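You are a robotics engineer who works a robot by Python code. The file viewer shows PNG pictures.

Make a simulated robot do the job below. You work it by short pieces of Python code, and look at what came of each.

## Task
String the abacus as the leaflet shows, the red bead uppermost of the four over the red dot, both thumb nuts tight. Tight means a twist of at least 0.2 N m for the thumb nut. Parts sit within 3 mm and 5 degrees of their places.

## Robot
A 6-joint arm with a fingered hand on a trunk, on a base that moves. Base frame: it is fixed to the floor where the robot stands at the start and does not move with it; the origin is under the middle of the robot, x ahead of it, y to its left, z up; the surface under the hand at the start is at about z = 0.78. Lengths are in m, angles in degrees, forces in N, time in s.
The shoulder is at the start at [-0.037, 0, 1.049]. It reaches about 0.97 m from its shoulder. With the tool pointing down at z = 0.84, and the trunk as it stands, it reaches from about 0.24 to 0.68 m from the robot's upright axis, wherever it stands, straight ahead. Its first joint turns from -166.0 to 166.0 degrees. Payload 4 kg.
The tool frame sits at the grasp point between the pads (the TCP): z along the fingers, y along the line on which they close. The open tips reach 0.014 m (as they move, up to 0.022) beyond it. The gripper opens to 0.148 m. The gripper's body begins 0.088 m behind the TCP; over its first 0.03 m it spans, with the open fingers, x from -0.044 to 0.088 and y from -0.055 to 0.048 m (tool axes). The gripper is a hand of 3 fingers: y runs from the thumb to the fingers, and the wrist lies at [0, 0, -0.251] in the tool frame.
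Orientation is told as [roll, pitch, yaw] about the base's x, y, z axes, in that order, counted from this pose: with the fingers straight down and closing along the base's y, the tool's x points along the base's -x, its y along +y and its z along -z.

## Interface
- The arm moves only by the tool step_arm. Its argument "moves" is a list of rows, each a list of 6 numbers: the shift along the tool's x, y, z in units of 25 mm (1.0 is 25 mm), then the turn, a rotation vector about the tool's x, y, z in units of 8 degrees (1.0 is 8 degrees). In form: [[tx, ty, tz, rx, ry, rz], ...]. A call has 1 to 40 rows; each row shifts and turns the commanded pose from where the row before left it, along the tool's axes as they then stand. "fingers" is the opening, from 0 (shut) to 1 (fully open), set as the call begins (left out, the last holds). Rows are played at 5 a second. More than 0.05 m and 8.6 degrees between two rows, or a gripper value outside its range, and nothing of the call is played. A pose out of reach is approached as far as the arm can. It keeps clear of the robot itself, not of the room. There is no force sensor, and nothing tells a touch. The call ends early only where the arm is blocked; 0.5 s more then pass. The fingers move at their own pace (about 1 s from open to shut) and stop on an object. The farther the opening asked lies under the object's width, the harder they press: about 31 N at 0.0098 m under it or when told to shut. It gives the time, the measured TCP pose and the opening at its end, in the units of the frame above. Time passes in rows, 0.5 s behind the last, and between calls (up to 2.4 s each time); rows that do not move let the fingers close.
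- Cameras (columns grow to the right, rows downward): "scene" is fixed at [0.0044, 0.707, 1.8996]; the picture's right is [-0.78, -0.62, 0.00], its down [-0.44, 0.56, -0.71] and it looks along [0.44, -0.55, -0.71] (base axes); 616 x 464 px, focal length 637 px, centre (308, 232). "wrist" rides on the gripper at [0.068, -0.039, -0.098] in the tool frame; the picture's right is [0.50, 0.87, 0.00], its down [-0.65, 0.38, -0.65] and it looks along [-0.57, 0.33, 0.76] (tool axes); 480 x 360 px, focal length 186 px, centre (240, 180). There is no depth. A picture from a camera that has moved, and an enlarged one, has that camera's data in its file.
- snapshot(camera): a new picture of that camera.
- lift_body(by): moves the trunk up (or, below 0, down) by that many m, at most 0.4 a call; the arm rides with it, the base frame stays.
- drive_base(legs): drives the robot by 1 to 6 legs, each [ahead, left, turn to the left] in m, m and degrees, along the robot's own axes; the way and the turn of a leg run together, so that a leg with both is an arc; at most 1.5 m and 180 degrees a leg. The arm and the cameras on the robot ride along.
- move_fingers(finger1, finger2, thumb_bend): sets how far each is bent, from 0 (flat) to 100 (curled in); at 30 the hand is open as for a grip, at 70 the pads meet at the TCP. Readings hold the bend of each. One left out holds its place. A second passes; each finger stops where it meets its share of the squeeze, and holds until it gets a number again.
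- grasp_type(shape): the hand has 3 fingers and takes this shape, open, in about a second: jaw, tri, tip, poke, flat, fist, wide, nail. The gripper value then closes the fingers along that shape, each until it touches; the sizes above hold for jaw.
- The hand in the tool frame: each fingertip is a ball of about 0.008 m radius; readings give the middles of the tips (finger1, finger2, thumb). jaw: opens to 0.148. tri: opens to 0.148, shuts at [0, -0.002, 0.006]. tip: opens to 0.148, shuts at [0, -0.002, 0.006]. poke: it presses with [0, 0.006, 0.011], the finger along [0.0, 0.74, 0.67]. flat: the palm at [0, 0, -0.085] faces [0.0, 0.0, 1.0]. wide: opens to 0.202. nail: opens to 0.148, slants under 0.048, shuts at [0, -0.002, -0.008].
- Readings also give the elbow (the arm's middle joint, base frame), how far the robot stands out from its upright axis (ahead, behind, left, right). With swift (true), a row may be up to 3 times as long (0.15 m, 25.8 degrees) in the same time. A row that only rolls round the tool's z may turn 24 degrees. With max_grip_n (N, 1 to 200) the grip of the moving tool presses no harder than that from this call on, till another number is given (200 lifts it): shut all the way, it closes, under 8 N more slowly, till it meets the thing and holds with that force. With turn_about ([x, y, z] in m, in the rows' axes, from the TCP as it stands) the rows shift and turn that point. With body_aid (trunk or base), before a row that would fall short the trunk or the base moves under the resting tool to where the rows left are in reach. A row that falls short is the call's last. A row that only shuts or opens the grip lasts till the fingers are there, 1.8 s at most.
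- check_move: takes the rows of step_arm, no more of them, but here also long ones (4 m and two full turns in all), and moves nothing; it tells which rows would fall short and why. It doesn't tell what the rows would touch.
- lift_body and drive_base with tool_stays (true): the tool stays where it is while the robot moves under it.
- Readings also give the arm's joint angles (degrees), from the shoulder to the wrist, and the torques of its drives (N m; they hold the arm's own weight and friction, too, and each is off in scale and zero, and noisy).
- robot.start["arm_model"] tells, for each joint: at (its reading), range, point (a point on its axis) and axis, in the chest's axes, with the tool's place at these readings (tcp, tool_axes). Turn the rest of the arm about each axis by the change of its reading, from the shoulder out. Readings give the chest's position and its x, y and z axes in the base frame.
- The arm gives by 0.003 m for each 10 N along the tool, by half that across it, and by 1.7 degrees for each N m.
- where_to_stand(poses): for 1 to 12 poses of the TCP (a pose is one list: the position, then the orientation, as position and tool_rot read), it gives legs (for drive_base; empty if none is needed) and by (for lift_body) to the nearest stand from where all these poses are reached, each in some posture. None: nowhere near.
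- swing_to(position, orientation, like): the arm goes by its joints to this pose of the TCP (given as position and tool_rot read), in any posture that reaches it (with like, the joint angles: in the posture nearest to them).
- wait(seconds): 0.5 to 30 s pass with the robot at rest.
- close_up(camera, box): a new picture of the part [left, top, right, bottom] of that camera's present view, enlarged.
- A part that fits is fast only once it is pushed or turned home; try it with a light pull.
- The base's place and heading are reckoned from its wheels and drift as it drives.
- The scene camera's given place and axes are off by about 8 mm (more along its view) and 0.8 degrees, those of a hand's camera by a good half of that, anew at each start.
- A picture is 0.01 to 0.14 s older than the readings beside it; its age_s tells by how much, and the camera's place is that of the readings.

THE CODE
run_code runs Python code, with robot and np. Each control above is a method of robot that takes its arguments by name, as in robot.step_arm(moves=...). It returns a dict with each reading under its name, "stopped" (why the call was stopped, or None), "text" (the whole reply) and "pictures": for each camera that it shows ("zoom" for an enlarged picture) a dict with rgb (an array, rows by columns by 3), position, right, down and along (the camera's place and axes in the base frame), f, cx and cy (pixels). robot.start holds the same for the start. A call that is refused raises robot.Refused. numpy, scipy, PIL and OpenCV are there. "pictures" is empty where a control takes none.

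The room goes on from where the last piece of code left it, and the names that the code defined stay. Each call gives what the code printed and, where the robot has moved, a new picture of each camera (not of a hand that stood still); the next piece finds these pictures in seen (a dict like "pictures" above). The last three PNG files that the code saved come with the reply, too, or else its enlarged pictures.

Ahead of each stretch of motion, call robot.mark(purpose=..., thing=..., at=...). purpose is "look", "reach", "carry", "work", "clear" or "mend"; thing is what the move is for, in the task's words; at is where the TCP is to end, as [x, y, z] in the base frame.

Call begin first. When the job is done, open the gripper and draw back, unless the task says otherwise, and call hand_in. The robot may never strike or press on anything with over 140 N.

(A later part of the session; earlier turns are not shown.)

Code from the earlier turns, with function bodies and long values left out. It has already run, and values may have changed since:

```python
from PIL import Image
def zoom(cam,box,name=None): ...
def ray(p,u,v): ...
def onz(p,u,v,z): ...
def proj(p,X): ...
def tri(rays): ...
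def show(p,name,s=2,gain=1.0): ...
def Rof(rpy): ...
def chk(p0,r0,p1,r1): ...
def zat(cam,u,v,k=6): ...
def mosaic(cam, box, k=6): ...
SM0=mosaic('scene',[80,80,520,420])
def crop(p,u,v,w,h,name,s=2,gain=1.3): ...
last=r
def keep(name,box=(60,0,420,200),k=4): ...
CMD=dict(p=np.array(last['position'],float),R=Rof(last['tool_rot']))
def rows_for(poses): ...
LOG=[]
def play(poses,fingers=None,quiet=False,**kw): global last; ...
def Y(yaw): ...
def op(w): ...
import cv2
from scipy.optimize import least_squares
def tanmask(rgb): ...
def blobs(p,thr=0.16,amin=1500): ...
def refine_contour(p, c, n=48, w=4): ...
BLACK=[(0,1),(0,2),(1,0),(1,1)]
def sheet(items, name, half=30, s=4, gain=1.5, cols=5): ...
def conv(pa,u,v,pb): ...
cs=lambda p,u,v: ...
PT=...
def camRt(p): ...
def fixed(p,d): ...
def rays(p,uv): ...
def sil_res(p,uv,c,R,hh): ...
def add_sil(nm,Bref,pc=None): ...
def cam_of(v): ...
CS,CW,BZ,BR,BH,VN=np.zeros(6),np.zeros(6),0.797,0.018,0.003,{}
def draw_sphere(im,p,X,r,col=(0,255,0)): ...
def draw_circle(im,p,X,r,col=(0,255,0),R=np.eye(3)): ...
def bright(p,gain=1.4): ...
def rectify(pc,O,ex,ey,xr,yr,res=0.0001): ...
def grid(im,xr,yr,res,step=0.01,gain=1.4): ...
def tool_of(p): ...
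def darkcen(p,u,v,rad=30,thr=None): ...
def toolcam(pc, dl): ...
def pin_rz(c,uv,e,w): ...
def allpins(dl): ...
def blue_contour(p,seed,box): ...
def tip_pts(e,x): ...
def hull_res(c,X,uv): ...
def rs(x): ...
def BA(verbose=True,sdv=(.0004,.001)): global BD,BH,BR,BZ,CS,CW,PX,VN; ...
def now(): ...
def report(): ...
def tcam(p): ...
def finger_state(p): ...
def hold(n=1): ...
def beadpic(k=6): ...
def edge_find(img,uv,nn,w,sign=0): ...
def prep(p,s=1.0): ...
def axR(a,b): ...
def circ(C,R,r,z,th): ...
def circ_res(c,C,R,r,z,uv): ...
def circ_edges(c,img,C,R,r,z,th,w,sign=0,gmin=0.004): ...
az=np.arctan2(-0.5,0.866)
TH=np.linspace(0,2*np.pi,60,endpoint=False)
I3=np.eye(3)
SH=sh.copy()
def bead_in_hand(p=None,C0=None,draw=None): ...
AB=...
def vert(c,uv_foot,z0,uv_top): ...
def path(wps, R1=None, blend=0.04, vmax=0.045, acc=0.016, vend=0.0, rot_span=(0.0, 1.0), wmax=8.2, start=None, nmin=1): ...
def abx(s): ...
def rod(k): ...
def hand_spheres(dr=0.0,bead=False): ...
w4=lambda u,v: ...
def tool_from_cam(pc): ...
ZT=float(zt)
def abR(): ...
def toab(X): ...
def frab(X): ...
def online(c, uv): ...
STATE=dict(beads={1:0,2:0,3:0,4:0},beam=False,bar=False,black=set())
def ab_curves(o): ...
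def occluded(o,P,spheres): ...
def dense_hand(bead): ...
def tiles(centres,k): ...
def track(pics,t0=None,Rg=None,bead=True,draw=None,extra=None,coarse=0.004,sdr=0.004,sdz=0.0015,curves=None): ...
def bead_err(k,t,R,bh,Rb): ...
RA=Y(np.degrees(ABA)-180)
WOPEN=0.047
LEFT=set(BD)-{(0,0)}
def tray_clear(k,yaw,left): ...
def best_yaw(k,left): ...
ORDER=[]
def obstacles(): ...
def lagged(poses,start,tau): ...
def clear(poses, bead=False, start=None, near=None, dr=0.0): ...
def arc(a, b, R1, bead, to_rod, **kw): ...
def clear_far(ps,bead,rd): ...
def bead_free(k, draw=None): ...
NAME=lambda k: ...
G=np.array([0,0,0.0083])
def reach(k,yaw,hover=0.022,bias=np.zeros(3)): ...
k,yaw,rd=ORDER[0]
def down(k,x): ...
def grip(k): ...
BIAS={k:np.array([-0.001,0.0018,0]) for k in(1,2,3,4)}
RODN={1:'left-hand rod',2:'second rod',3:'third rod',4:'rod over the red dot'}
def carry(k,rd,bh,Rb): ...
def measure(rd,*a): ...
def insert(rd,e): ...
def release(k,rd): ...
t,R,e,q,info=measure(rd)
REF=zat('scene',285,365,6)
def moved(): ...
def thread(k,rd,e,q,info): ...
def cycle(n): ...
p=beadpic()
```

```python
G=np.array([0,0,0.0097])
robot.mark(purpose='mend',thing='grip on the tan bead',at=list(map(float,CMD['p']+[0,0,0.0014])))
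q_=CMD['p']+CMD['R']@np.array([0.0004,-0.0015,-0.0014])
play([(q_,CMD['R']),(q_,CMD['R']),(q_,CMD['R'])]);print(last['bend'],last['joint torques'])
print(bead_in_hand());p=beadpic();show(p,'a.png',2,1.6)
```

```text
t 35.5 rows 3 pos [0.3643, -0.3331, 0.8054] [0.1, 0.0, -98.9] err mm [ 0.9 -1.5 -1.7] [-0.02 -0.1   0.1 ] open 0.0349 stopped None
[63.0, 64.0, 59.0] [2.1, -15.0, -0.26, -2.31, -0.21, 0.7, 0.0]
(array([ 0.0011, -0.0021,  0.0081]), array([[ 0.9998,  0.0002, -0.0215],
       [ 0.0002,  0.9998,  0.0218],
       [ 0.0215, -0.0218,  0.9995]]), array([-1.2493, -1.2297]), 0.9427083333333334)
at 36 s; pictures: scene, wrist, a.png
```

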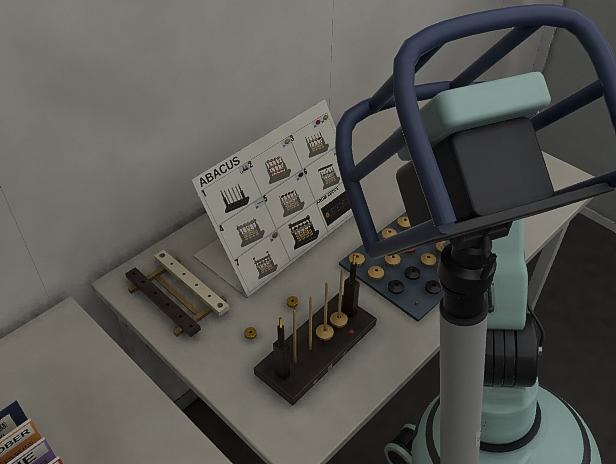

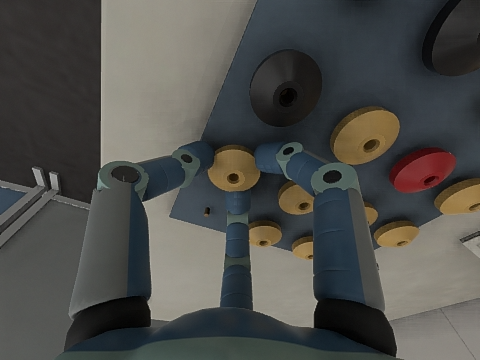

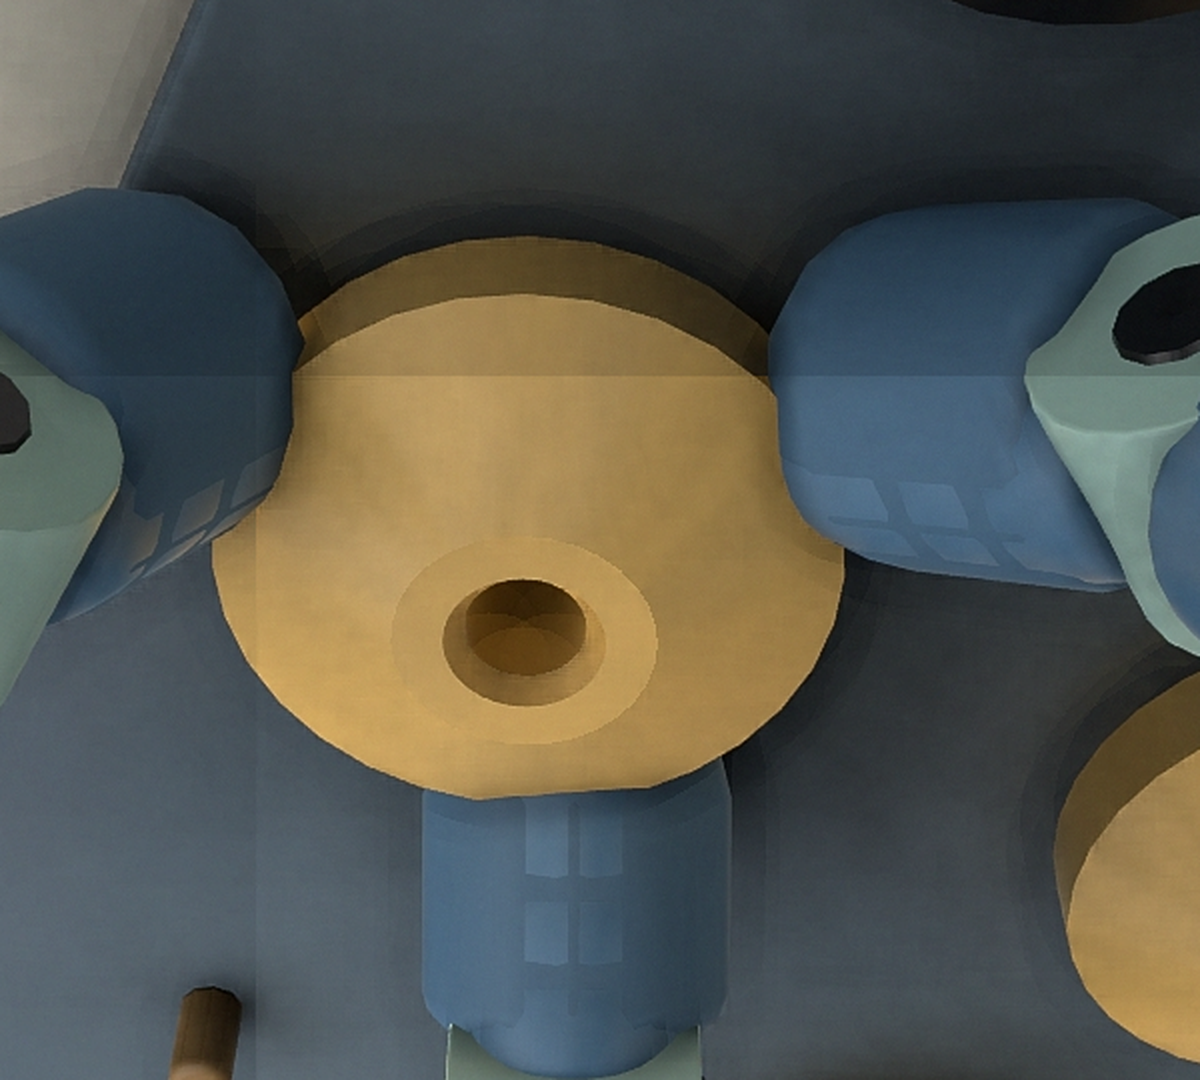

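```python
k,yaw,rd=ORDER[1];bh,Rb,tilt,q=bead_in_hand();LEFT.discard(k)
t,R,e,q,info=carry(k,rd,bh*[.5,.5,1],np.eye(3));print(last['bend'],last['opening'],last['joint torques'],bead_in_hand()[0])
```

```text
over rod 2 (17,) true-cmd [-2.4  0.4 -1. ] bead-rod [-1.4 -1.1  6. ] tilt [0.3 2.8] q 0.23 {'n': {'base': 41, 'dot': 8, 'end': 6, 'rod1': 66, 'rod2': 42, 'rod3': 16, 'round': 19, 'stud': 19}, 'med': 0.18, 'sd': array([0.08, 0.04, 0.28])}
[63.0, 65.0, 59.0] 0.0349 [-0.27, -8.7, -0.29, -5.66, 0.09, -0.19, 0.0] [-0.0029  0.0009  0.0124]
at 39 s; pictures: scene, wrist, b.png, a.png
```

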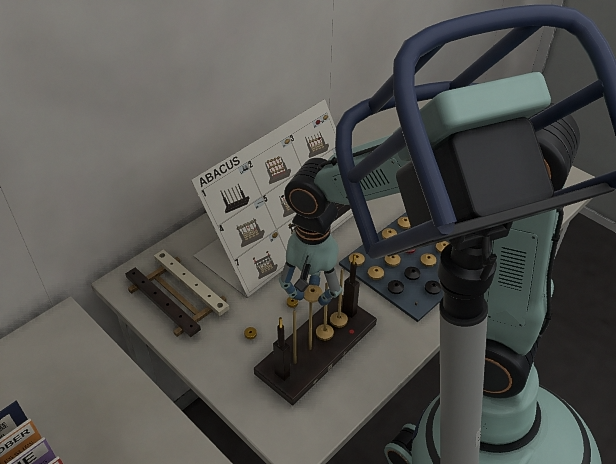

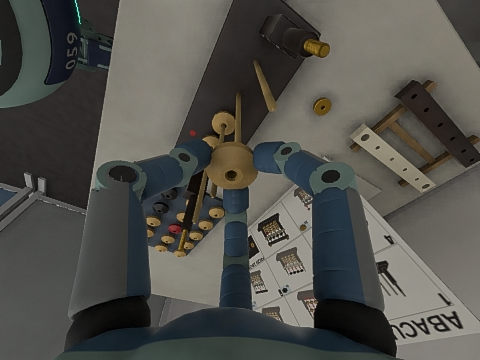

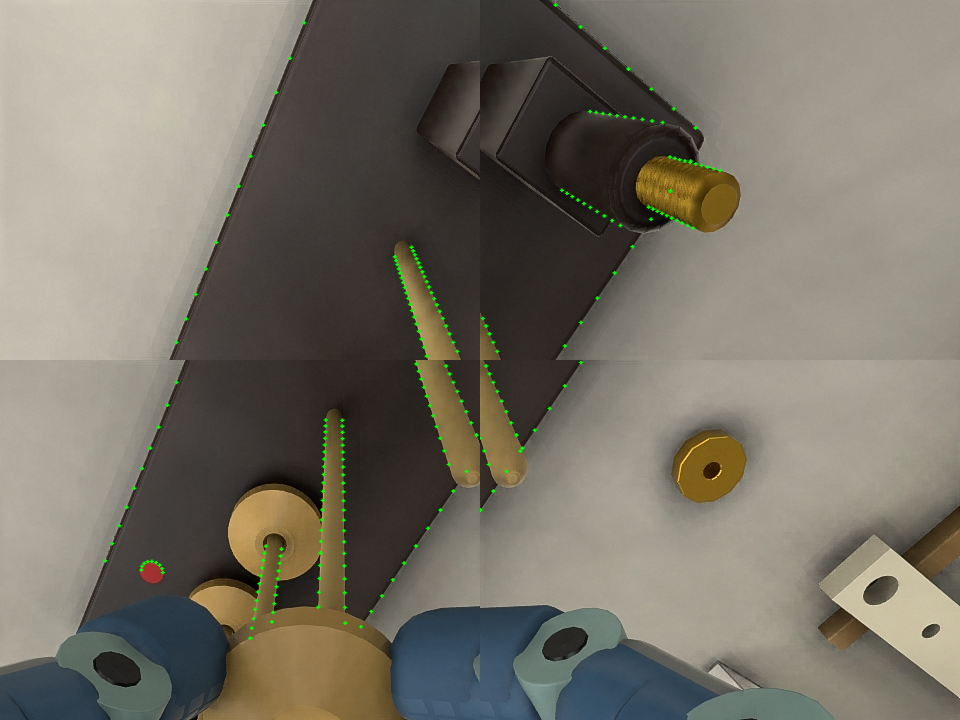

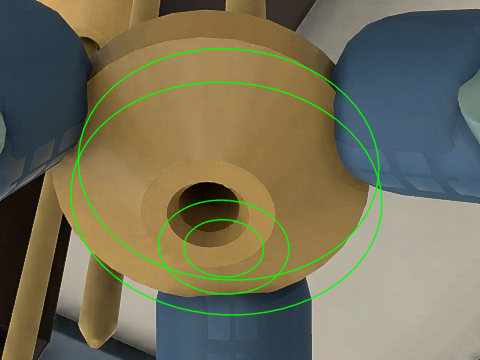

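```python
def bead_in_hand(p=None,C0=None,draw=None):
    p=p or zat('wrist',236,168,6);c=tcam(p);img=prep(p)
    far=az+np.pi+np.linspace(-1.45,1.45,40);nr=az+np.linspace(-0.55,0.55,16)
    M=[(BR,-SH[0],np.r_[far,nr]),(BR,SH[0],nr),(SH[2],-SH[1],TH),(SH[3],-SH[1],TH)];N=sum(len(m[2]) for m in M)
    def fit(x,ws,first):
        for w in ws:
            obs=[circ_edges(c,img,x[:3],axR(*x[3:]),r,z,th,w if k==0 else min(w,7)) for k,(r,z,th) in enumerate(M)]
            if w==first: obs[1:]=[o[:0] for o in obs[1:]]
            s=least_squares(lambda x:np.concatenate([circ_res(c,x[:3],axR(*x[3:]),r,z,o) for (r,z,_),o in zip(M,obs)]+[x[3:]/(0.01 if w==first else 0.3)]),x,x_scale=[.001]*3+[.02]*2,loss='cauchy');x=s.x
        return float((np.abs(s.fun)<1.2).sum()/N),x
    q,x=fit(np.r_[np.array([0,0.0005,0.009]) if C0 is None else C0,0,0],(14,8,4,2.5),14)
    if q<0.8:
        # search the top face's two rings first, then the tilt about them
        imb=prep(p,1.5);gm=np.minimum(np.sqrt((np.gradient(imb,axis=0)**2+np.gradient(imb,axis=1)**2).sum(2)),0.06)
        def sc(P): u=proj(c,P).astype(int);return gm[np.clip(u[:,1],0,gm.shape[0]-1),np.clip(u[:,0],0,gm.shape[1]-1)].sum()
        P=np.concatenate([circ(np.zeros(3),I3,r,0,th) for r,z,th in M[2:]]);gr=np.arange(-.008,.0081,.0002)
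        top=max((np.array([dx,dy,-0.0015]) for dx in gr for dy in gr),key=lambda T:sc(P+T));dv=(top-c['position'])/np.linalg.norm(top-c['position']);cand=[]
        for a in np.arange(-.35,.36,.025):
            for b in np.arange(-.35,.36,.025):
                Rr=axR(a,b);P=np.concatenate([circ(Rr[:,2]*SH[1],Rr,r,z,th) for r,z,th in M[:2]])
                for dd in(-.003,0,.003): cand.append((sc(P+top+dv*dd),np.r_[top+dv*dd+Rr[:,2]*SH[1],a,b]))
        cand.sort(key=lambda t:-t[0]);q,x=max([(q,x)]+[fit(xx,(6,4,2.5),-1) for _,xx in cand[:6]],key=lambda t:t[0])
    if draw:
        im=bright(p,1.6)
        for r,z,_ in M: draw_circle(im,c,x[:3]+axR(*x[3:])[:,2]*z,r,R=axR(*x[3:]))
        Image.fromarray(im).save(draw)
    return x[:3],axR(*x[3:]),np.degrees(x[3:]),q
bh,Rb,tilt,q=bead_in_hand(draw='a.png');print(bh,tilt,q,bead_err(rd,t,R,bh,Rb))
Image.fromarray(bright(zat('scene',312,292,6))).resize((1232,928),Image.LANCZOS).save('b.png')
```

```text
[ 0.0021 -0.0041  0.0086] [-1.9873 -1.6645] 0.9010416666666666 [-0.0046  0.0013  0.0064]
at 39 s; pictures: a.png, b.png
```

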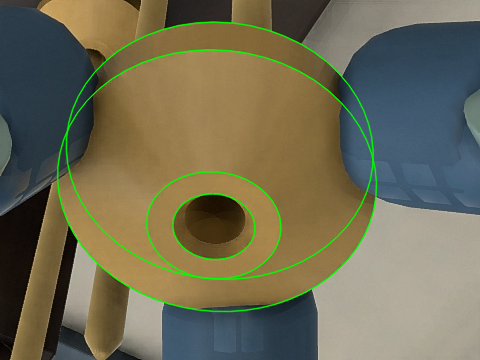

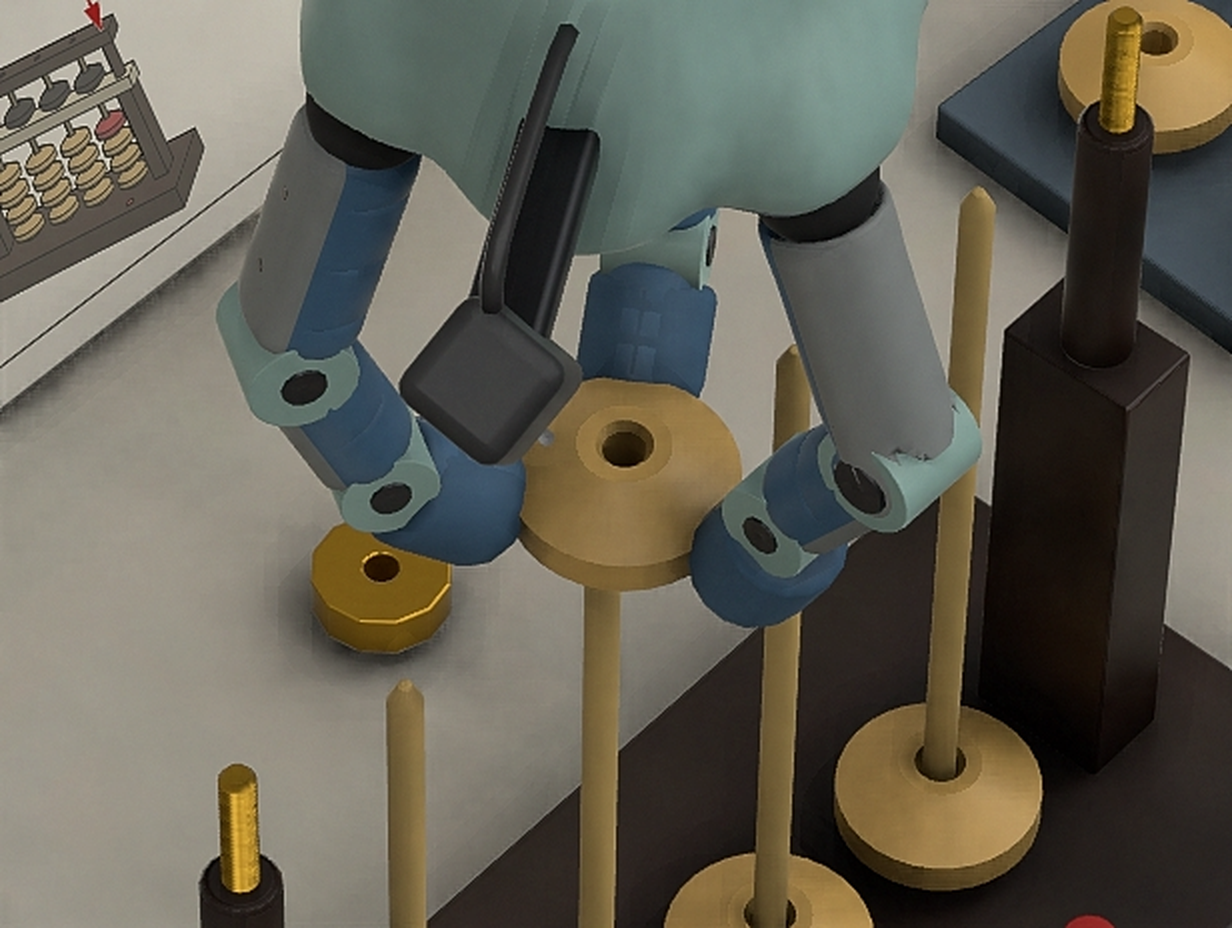

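```python
e=bead_err(rd,t,R,bh,Rb)
robot.mark(purpose='carry',thing='tan bead onto the second rod',at=list(map(float,np.r_[CMD['p'][:2]-e[:2],ZT])))
play(path([CMD['p']-[e[0],e[1],0.001]],acc=0.004),quiet=True)
t,R,e,q,info=measure(rd)
def thread(k,rd,e,q,info):
    assert np.linalg.norm(e[:2])<0.004 and 0.004<e[2]<0.012 and q>0.6 and info['med']<0.5 and info['sd'][:2].max()<0.3,'hover'
    insert(rd,e*[.85,.85,1]);t,R,e,q,info=measure(rd)
    assert np.linalg.norm(e[:2])<0.0015 and e[2]<-0.012,'not threaded'
    release(k,rd)
thread(k,rd,e,q,info);print(moved(),last['bend'],last['opening'])
```

```text
over rod 2 () true-cmd [-2.2  1.  -1.2] bead-rod [0.5 1.  4.8] tilt [-0.7 -2.1] q 0.93 {'n': {'base': 44, 'dot': 9, 'end': 6, 'rod1': 59, 'rod2': 42, 'rod3': 19, 'round': 19, 'stud': 20}, 'med': 0.16, 'sd': array([0.07, 0.03, 0.25])}
over rod 2 () true-cmd [-2.4  1.1 -0.3] bead-rod [ -0.2   0.2 -14.7] tilt [-0.7 -2. ] q 0.92 {'n': {'base': 38, 'end': 4, 'rod1': 64, 'rod2': 36, 'rod3': 12, 'round': 16, 'stud': 20}, 'med': 0.15, 'sd': array([0.07, 0.03, 0.27])}
[(0, 0, 1.0), (0, 0, 1.0), (0, 0, 1.0), (0, 0, 0.99)] [58.0, 57.0, 57.0] 0.0475
at 43 s; pictures: scene, wrist, b.png, a.png
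```

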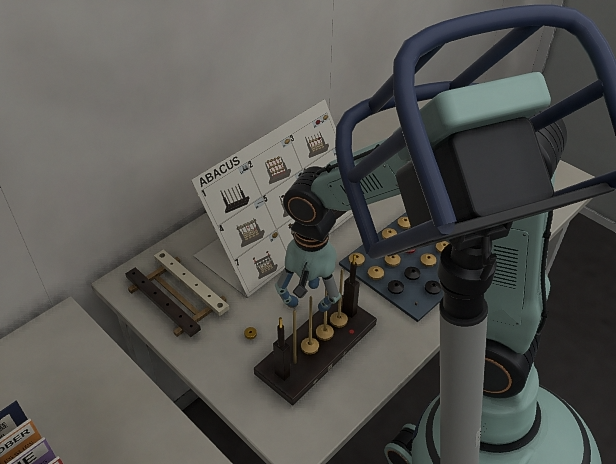

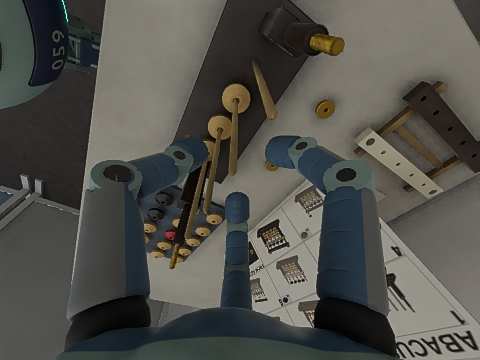

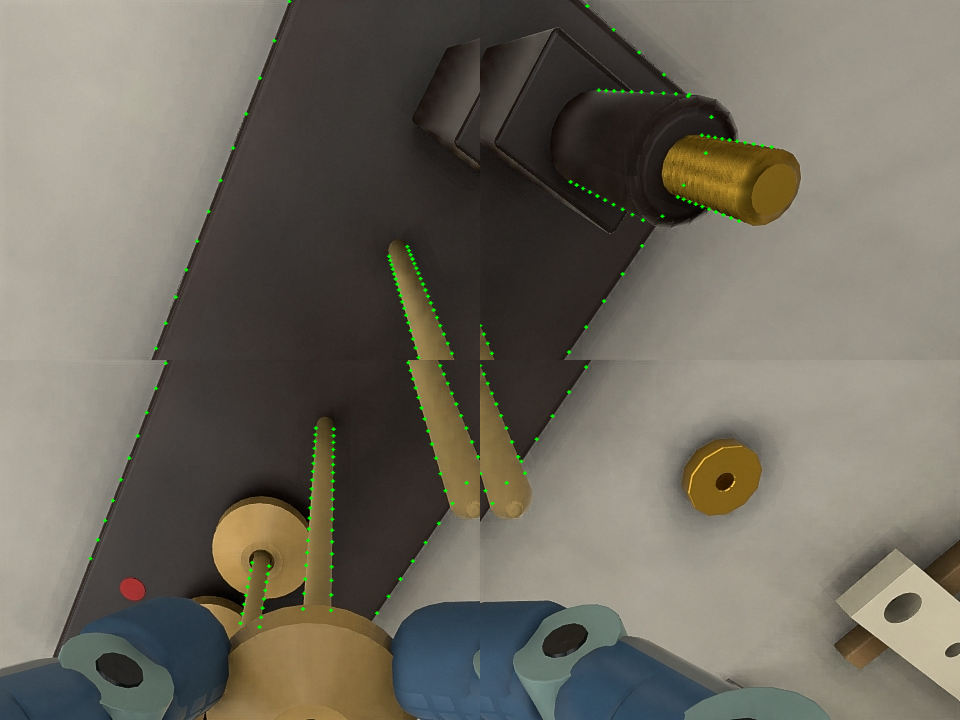

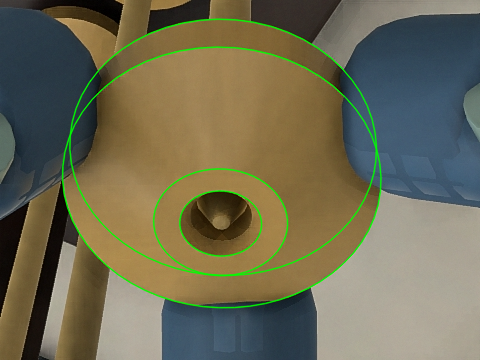

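```python
def shift_of(uv0):
    u0,v0=[int(round(a)) for a in uv0];p=zat('scene',u0/6+80,v0/6+80,6);u1,v1=conv(SM0,u0,v0,p)
    a=np.log(SM0['rgb'][v0-20:v0+20,u0-20:u0+20].astype(np.float32).mean(2)+12);b=np.log(cv2.getRectSubPix(p['rgb'],(80,80),(u1-.5,v1-.5)).astype(np.float32).mean(2)+12)
    m=cv2.matchTemplate(b,a,cv2.TM_CCOEFF_NORMED);j,i_=np.unravel_index(m.argmax(),m.shape);return int(i_-20),int(j-20),round(float(m.max()),2)
print('tray',shift_of(PT['tFL']['S']),shift_of(PT['tBL']['S']))
TB=np.array([0.0011,-0.0002,-0.0005])
for k_ in BIAS: BIAS[k_]=np.array([-0.0012,0.0007,0])
def cycle(n):
    global k,rd,e,q,info,t,R
    k,yaw,rd=ORDER[n-1];print('--- bead',n+1)
    x,q,err=reach(k,yaw,hover=0.0,bias=TB);assert q>0.6
    print('bead in tool',np.round(x*1000,1))
    if np.linalg.norm((x-G)[:2])>0.002 or not -0.0008<(x-G)[2]<0.0013: down(k,x);print('corrected',bead_free(k))
    bh,Rb=grip(k);print(last['bend'],last['joint torques']);t,R,e,q,info=carry(k,rd,bh,Rb);thread(k,rd,e,q,info);print('abacus shift px',moved(),'t',last['clock'])
cycle(3)
```

```text
tray (-2, 2, 0.98) (0, 0, 0.98)
--- bead 4
reach (1, 4) rows 18 gap 0.0124 true-cmd [ 1.6 -0.1 -0.5] q 0.98 open 0.0474 [57.0, 57.0, 57.0]
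bead in tool [-0.2 -0.5  9.7]
grip (1, 4) open 0.0318 bead in hand [-0.7  0.   9.4] [ 1.1 -0.1] 0.94
[62.0, 61.0, 61.0] [2.5, -18.84, -0.21, -4.6, 0.04, -0.23, 0.01]
over rod 1 (19,) true-cmd [-1.8  1.4  0.7] bead-rod [ 0.1 -0.1  7.9] tilt [0.8 0.8] q 0.94 {'n': {'base': 37, 'rod1': 42, 'rod2': 20, 'round': 16, 'stud': 27}, 'med': 0.12, 'sd': array([0.19, 0.19, 0.36])}
over rod 1 () true-cmd [-1.6  1.2  0.5] bead-rod [  0.1   0.1 -15.8] tilt [0.2 0. ] q 0.95 {'n': {'base': 33, 'rod1': 35, 'rod2': 11, 'round': 21, 'stud': 30}, 'med': 0.13, 'sd': array([0.18, 0.17, 0.32])}
abacus shift px [(0, 0, 1.0), (0, 0, 1.0), (0, 0, 1.0), (0, 0, 0.99)] t 54.8
at 55 s; pictures: scene, wrist, b.png, a.png
```

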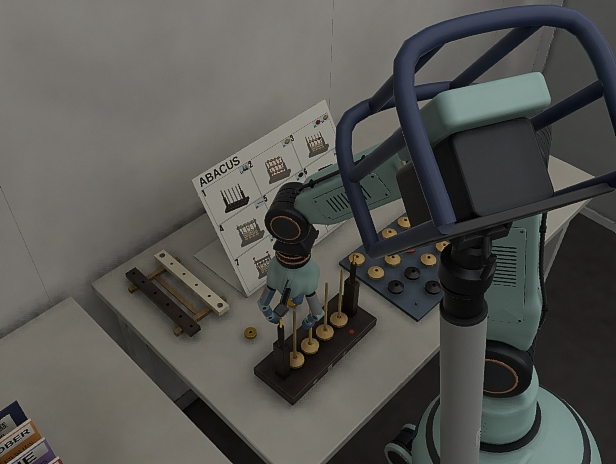

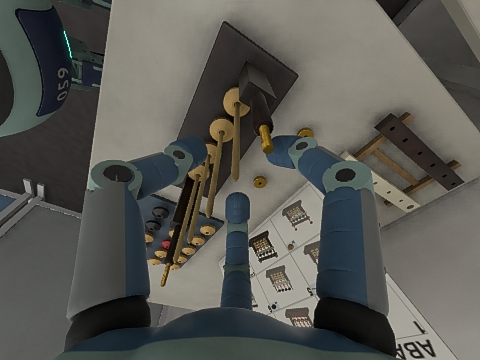

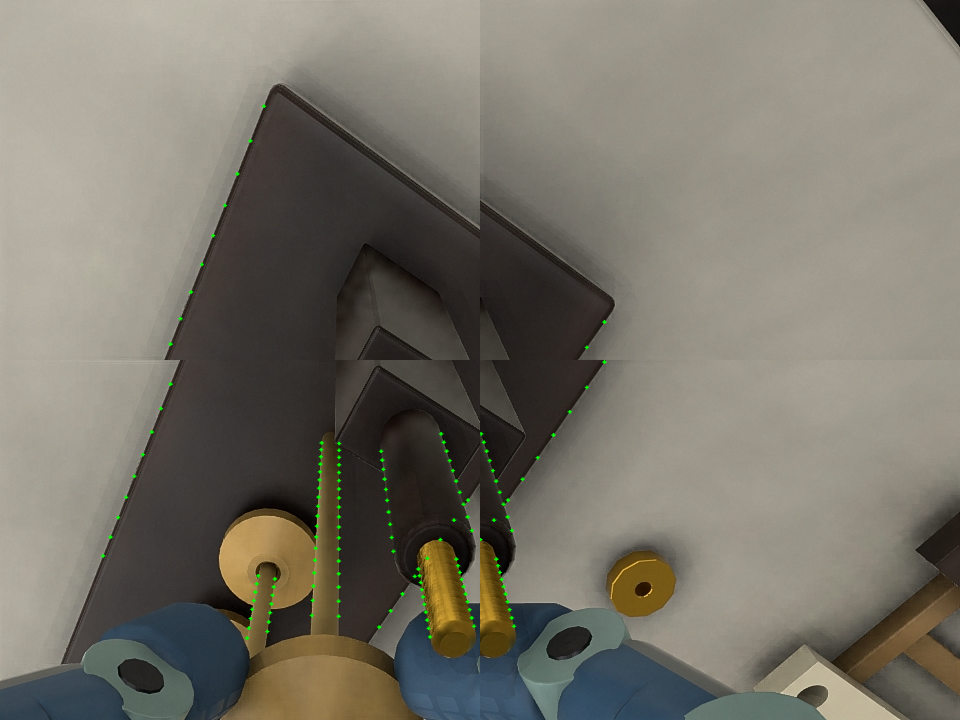

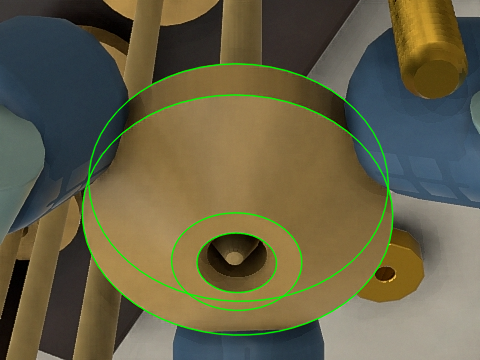

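```python
TB=np.array([0.0014,-0.0001,-0.0005])
for n in (4,5,6,7): cycle(n)
Image.fromarray(bright(zat('scene',325,330,5))).resize((1232,928),Image.LANCZOS).save('c.png')
```

```text
--- bead 5
reach (1, 3) rows 18 gap 0.0083 true-cmd [ 1.1 -1.4 -1. ] q 0.97 open 0.0468 [57.0, 57.0, 57.0]
bead in tool [1.3 0.1 9.2]
grip (1, 3) open 0.0304 bead in hand [0.7 1.  8.9] [0.1 1. ] 0.96
[61.0, 62.0, 62.0] [2.09, -17.25, -0.25, -4.17, 0.03, -0.24, -0.02]
over rod 4 (15,) true-cmd [-0.6  1.   0.8] bead-rod [ 1.2 -0.2  8.4] tilt [ 0.  -0.7] q 0.94 {'n': {'base': 44, 'dot': 8, 'end': 10, 'rod2': 42, 'rod3': 65, 'rod4': 42, 'round': 1}, 'med': 0.17, 'sd': array([0.08, 0.05, 0.25])}
over rod 4 () true-cmd [-0.5  1.4  0.7] bead-rod [  0.4   0.3 -15.6] tilt [ 0.2 -1.1] q 0.95 {'n': {'base': 41, 'dot': 18, 'end': 6, 'rod2': 41, 'rod3': 72, 'rod4': 33}, 'med': 0.2, 'sd': array([0.07, 0.04, 0.23])}
abacus shift px [(0, 0, 1.0), (0, 0, 1.0), (0, 0, 1.0), (0, 0, 0.99)] t 65.9
--- bead 6
reach (2, 4) rows 16 gap 0.0041 true-cmd [ 0.8 -1.  -0.5] q 0.98 open 0.0494 [57.0, 57.0, 56.0]
bead in tool [1.  0.5 9.7]
grip (2, 4) open 0.035 bead in hand [-0.   0.5  8.7] [-0.7  0.4] 0.95
[62.0, 62.0, 60.0] [2.56, -20.4, -0.29, -4.98, 0.01, -0.05, -0.01]
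over rod 3 (17,) true-cmd [-0.8  1.2  0.6] bead-rod [0.7 0.6 8. ] tilt [-0.1  0.5] q 0.94 {'n': {'base': 50, 'dot': 9, 'rod1': 47, 'rod2': 66, 'rod3': 40, 'rod4': 18}, 'med': 0.13, 'sd': array([0.07, 0.05, 0.25])}
over rod 3 () true-cmd [-1.2  1.   0.7] bead-rod [ -0.3  -0.1 -15.3] tilt [-0.1  0.4] q 0.94 {'n': {'base': 44, 'dot': 9, 'rod1': 46, 'rod2': 73, 'rod3': 31, 'rod4': 9}, 'med': 0.14, 'sd': array([0.07, 0.04, 0.24])}
abacus shift px [(0, 0, 1.0), (0, 0, 1.0), (0, 0, 1.0), (0, 0, 0.99)] t 76.7
--- bead 7
reach (2, 3) rows 16 gap 0.0114 true-cmd [ 0.5 -0.1 -1.3] q 0.97 open 0.0485 [58.0, 57.0, 57.0]
bead in tool [0.1 0.9 8.9]
grip (2, 3) open 0.0339 bead in hand [-0.6  0.8  8.4] [-0.5  1. ] 0.93
[62.0, 62.0, 61.0] [2.13, -18.94, -0.07, -4.7, 0.03, -0.05, 0.02]
over rod 2 (17,) true-cmd [-0.1  0.7  0.4] bead-rod [ 1.9 -0.3  8.2] tilt [0.4 0.7] q 0.96 {'n': {'base': 45, 'dot': 9, 'end': 7, 'rod1': 63, 'rod2': 38, 'rod3': 16, 'round': 19, 'stud': 20}, 'med': 0.18, 'sd': array([0.07, 0.03, 0.25])}
over rod 2 () true-cmd [-0.5  0.6  0.1] bead-rod [ -0.1  -0.2 -15.8] tilt [0.4 0.7] q 0.94 {'n': {'base': 40, 'end': 7, 'rod1': 72, 'rod2': 31, 'rod3': 4, 'round': 16, 'stud': 19}, 'med': 0.15, 'sd': array([0.07, 0.03, 0.26])}
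abacus shift px [(0, 0, 1.0), (0, 0, 1.0), (0, 0, 1.0), (0, 0, 0.98)] t 87.6
--- bead 8
reach (3, 4) rows 18 gap 0.0115 true-cmd [ 2.3  1.4 -0.9] q 0.97 open 0.0466 [57.0, 57.0, 57.0]
bead in tool [-1.7 -0.7  9.3]
grip (3, 4) open 0.0321 bead in hand [-1.3 -0.   9.2] [1.  0.3] 0.97
[62.0, 61.0, 61.0] [2.56, -21.92, -0.33, -5.4, 0.11, -0.22, 0.01]
over rod 1 (19,) true-cmd [-0.   1.5  0.2] bead-rod [2.2 0.6 7.3] tilt [0.1 0.9] q 0.94 {'n': {'base': 37, 'rod1': 37, 'rod2': 13, 'round': 15, 'stud': 20}, 'med': 0.18, 'sd': array([0.2 , 0.22, 0.32])}
over rod 1 () true-cmd [-0.7  1.3  0.9] bead-rod [ -0.3  -0.  -14.7] tilt [0.1 0.9] q 0.95 {'n': {'base': 35, 'rod1': 30, 'rod2': 5, 'round': 25, 'stud': 28}, 'med': 0.13, 'sd': array([0.19, 0.17, 0.35])}
abacus shift px [(0, 0, 1.0), (0, 0, 1.0), (0, 0, 1.0), (0, 0, 0.98)] t 99.5
at 100 s; pictures: scene, wrist, b.png, a.png, c.png
```

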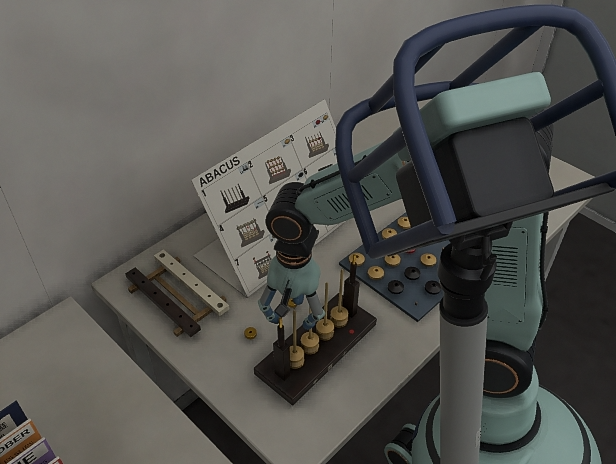

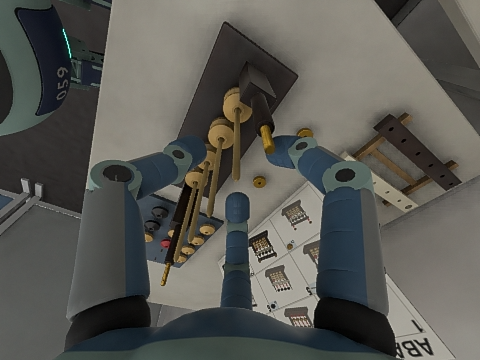

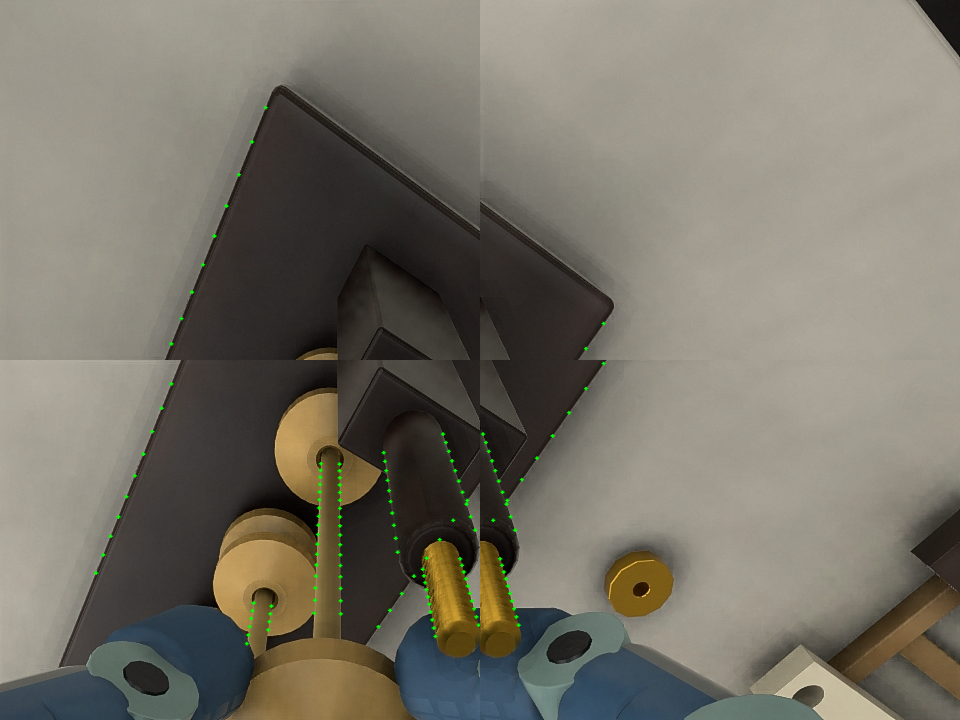

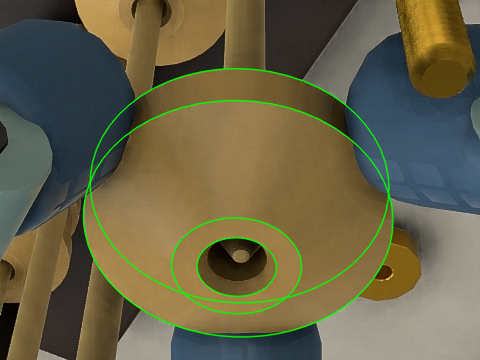

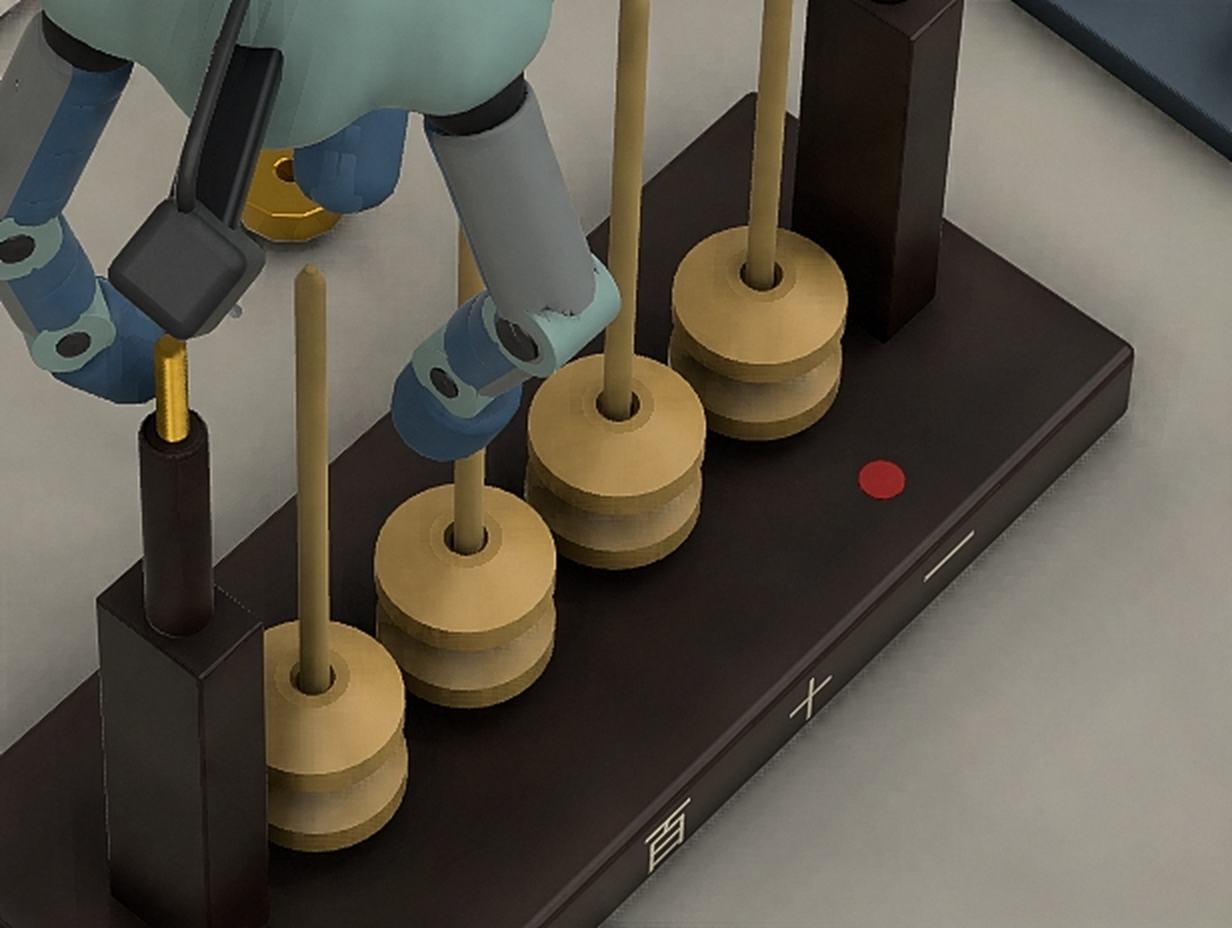

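```python
for k_ in BIAS: BIAS[k_]=np.array([-0.0001,0.0010,0])
TB=np.array([0.0013,0.0,-0.0009]);cycle(8)
TB=np.array([0.0007,0.0002,-0.0006])
for n in (9,10,11): cycle(n)
Image.fromarray(bright(zat('scene',325,330,5))).resize((1232,928),Image.LANCZOS).save('c.png')
```

```text
--- bead 9
reach (3, 3) rows 18 gap 0.0079 true-cmd [ 2.3 -0.3  0.7] q 0.97 open 0.0473 [57.0, 57.0, 57.0]
bead in tool [ 0.2 -1.  11.3]
corrected (array([-0.0003, -0.0004,  0.0103]), 0.953125)
grip (3, 3) open 0.032 bead in hand [-0.9  1.3  9.1] [ 0.7 -0. ] 0.95
[62.0, 62.0, 62.0] [1.9, -21.52, -0.29, -5.98, 0.11, -0.47, -0.03]
over rod 4 (15,) true-cmd [-0.7  1.6  0.9] bead-rod [-0.3  0.3  7.8] tilt [0.8 1. ] q 0.92 {'n': {'base': 41, 'dot': 10, 'end': 11, 'rod2': 44, 'rod3': 69, 'rod4': 41}, 'med': 0.19, 'sd': array([0.07, 0.05, 0.24])}
over rod 4 () true-cmd [-0.1  1.   0. ] bead-rod [  0.4  -0.3 -16.3] tilt [0.2 0.3] q 0.94 {'n': {'base': 24, 'dot': 14, 'end': 7, 'rod2': 36, 'rod3': 72, 'rod4': 30}, 'med': 0.77, 'sd': array([0.13, 0.12, 0.47])}
abacus shift px [(0, 0, 1.0), (0, 0, 1.0), (0, 0, 1.0), (0, 0, 0.99)] t 111.1
--- bead 10
reach (3, 0) rows 12 gap 0.0053 true-cmd [-0.1 -0.5 -0.7] q 0.97 open 0.0472 [57.0, 57.0, 58.0]
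bead in tool [0.3 1.  9.6]
grip (3, 0) open 0.0312 bead in hand [-0.7  2.6  9.4] [1.  0.6] 0.95
[62.0, 61.0, 63.0] [0.23, -18.64, -0.3, -5.57, 0.18, -0.56, 0.05]
over rod 3 (13,) true-cmd [-0.7  1.   0.5] bead-rod [ 0.2 -0.5  7.5] tilt [ 1.4 -0.2] q 0.93 {'n': {'base': 48, 'dot': 9, 'rod1': 47, 'rod2': 75, 'rod3': 40, 'rod4': 9}, 'med': 0.15, 'sd': array([0.07, 0.05, 0.26])}
over rod 3 () true-cmd [-0.1  1.   0. ] bead-rod [  0.4   0.1 -16.1] tilt [ 0.9 -0.6] q 0.93 {'n': {'base': 39, 'dot': 9, 'rod1': 34, 'rod2': 67, 'rod3': 31, 'rod4': 1}, 'med': 0.59, 'sd': array([0.13, 0.1 , 0.38])}
abacus shift px [(0, 0, 1.0), (0, 0, 1.0), (0, 0, 1.0), (0, 0, 0.99)] t 120.8
--- bead 11
reach (2, 0) rows 12 gap 0.0119 true-cmd [-1.2  0.3 -1. ] q 0.97 open 0.0473 [57.0, 57.0, 57.0]
bead in tool [-0.9  1.6  9.3]
grip (2, 0) open 0.0326 bead in hand [0.  1.  8.9] [-0.3 -0.2] 0.96
[61.0, 62.0, 61.0] [0.94, -15.86, -0.46, -3.76, -0.03, -0.02, 0.06]
over rod 2 (14,) true-cmd [0.3 0.7 1. ] bead-rod [ 0.4 -0.6  7.9] tilt [-0.3 -0.3] q 0.95 {'n': {'base': 45, 'dot': 9, 'end': 7, 'rod1': 69, 'rod2': 42, 'rod3': 10, 'round': 18, 'stud': 19}, 'med': 0.14, 'sd': array([0.07, 0.03, 0.26])}
over rod 2 () true-cmd [-0.6  0.9  0.4] bead-rod [ -0.7   0.1 -16. ] tilt [-0.1 -0.3] q 0.95 {'n': {'base': 39, 'end': 7, 'rod1': 80, 'rod2': 30, 'rod3': 1, 'round': 16, 'stud': 19}, 'med': 0.13, 'sd': array([0.07, 0.03, 0.27])}
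abacus shift px [(0, 0, 1.0), (0, 0, 1.0), (0, 0, 1.0), (0, 0, 0.98)] t 130.6
--- bead 12
reach (3, 1) rows 15 gap 0.0126 true-cmd [ 0.4 -0.3  1.3] q 0.97 open 0.0474 [57.0, 57.0, 57.0]
bead in tool [ 0.3  0.4 11.6]
corrected (array([-0.    , -0.0004,  0.0086]), 0.984375)
grip (3, 1) open 0.0327 bead in hand [0.1 0.6 7.9] [ 0.1 -0.1] 0.97
[62.0, 62.0, 61.0] [1.41, -18.3, -0.23, -4.52, 0.02, -0.01, 0.0]
over rod 1 (16,) true-cmd [-0.7  1.4  0.2] bead-rod [-0.4 -0.1  8.2] tilt [0.1 0.4] q 0.96 {'n': {'base': 37, 'rod1': 39, 'rod2': 8, 'round': 23, 'stud': 30}, 'med': 0.15, 'sd': array([0.17, 0.16, 0.33])}
over rod 1 () true-cmd [-1.3  1.   0.3] bead-rod [ -0.4  -0.2 -15.5] tilt [0.4 0.2] q 0.95 {'n': {'base': 32, 'rod1': 29, 'rod2': 0, 'round': 26, 'stud': 24}, 'med': 0.17, 'sd': array([0.17, 0.16, 0.33])}
abacus shift px [(0, 0, 1.0), (0, 0, 1.0), (0, 0, 1.0), (0, 0, 0.99)] t 141.8
at 142 s; pictures: scene, wrist, b.png, a.png, c.png
```

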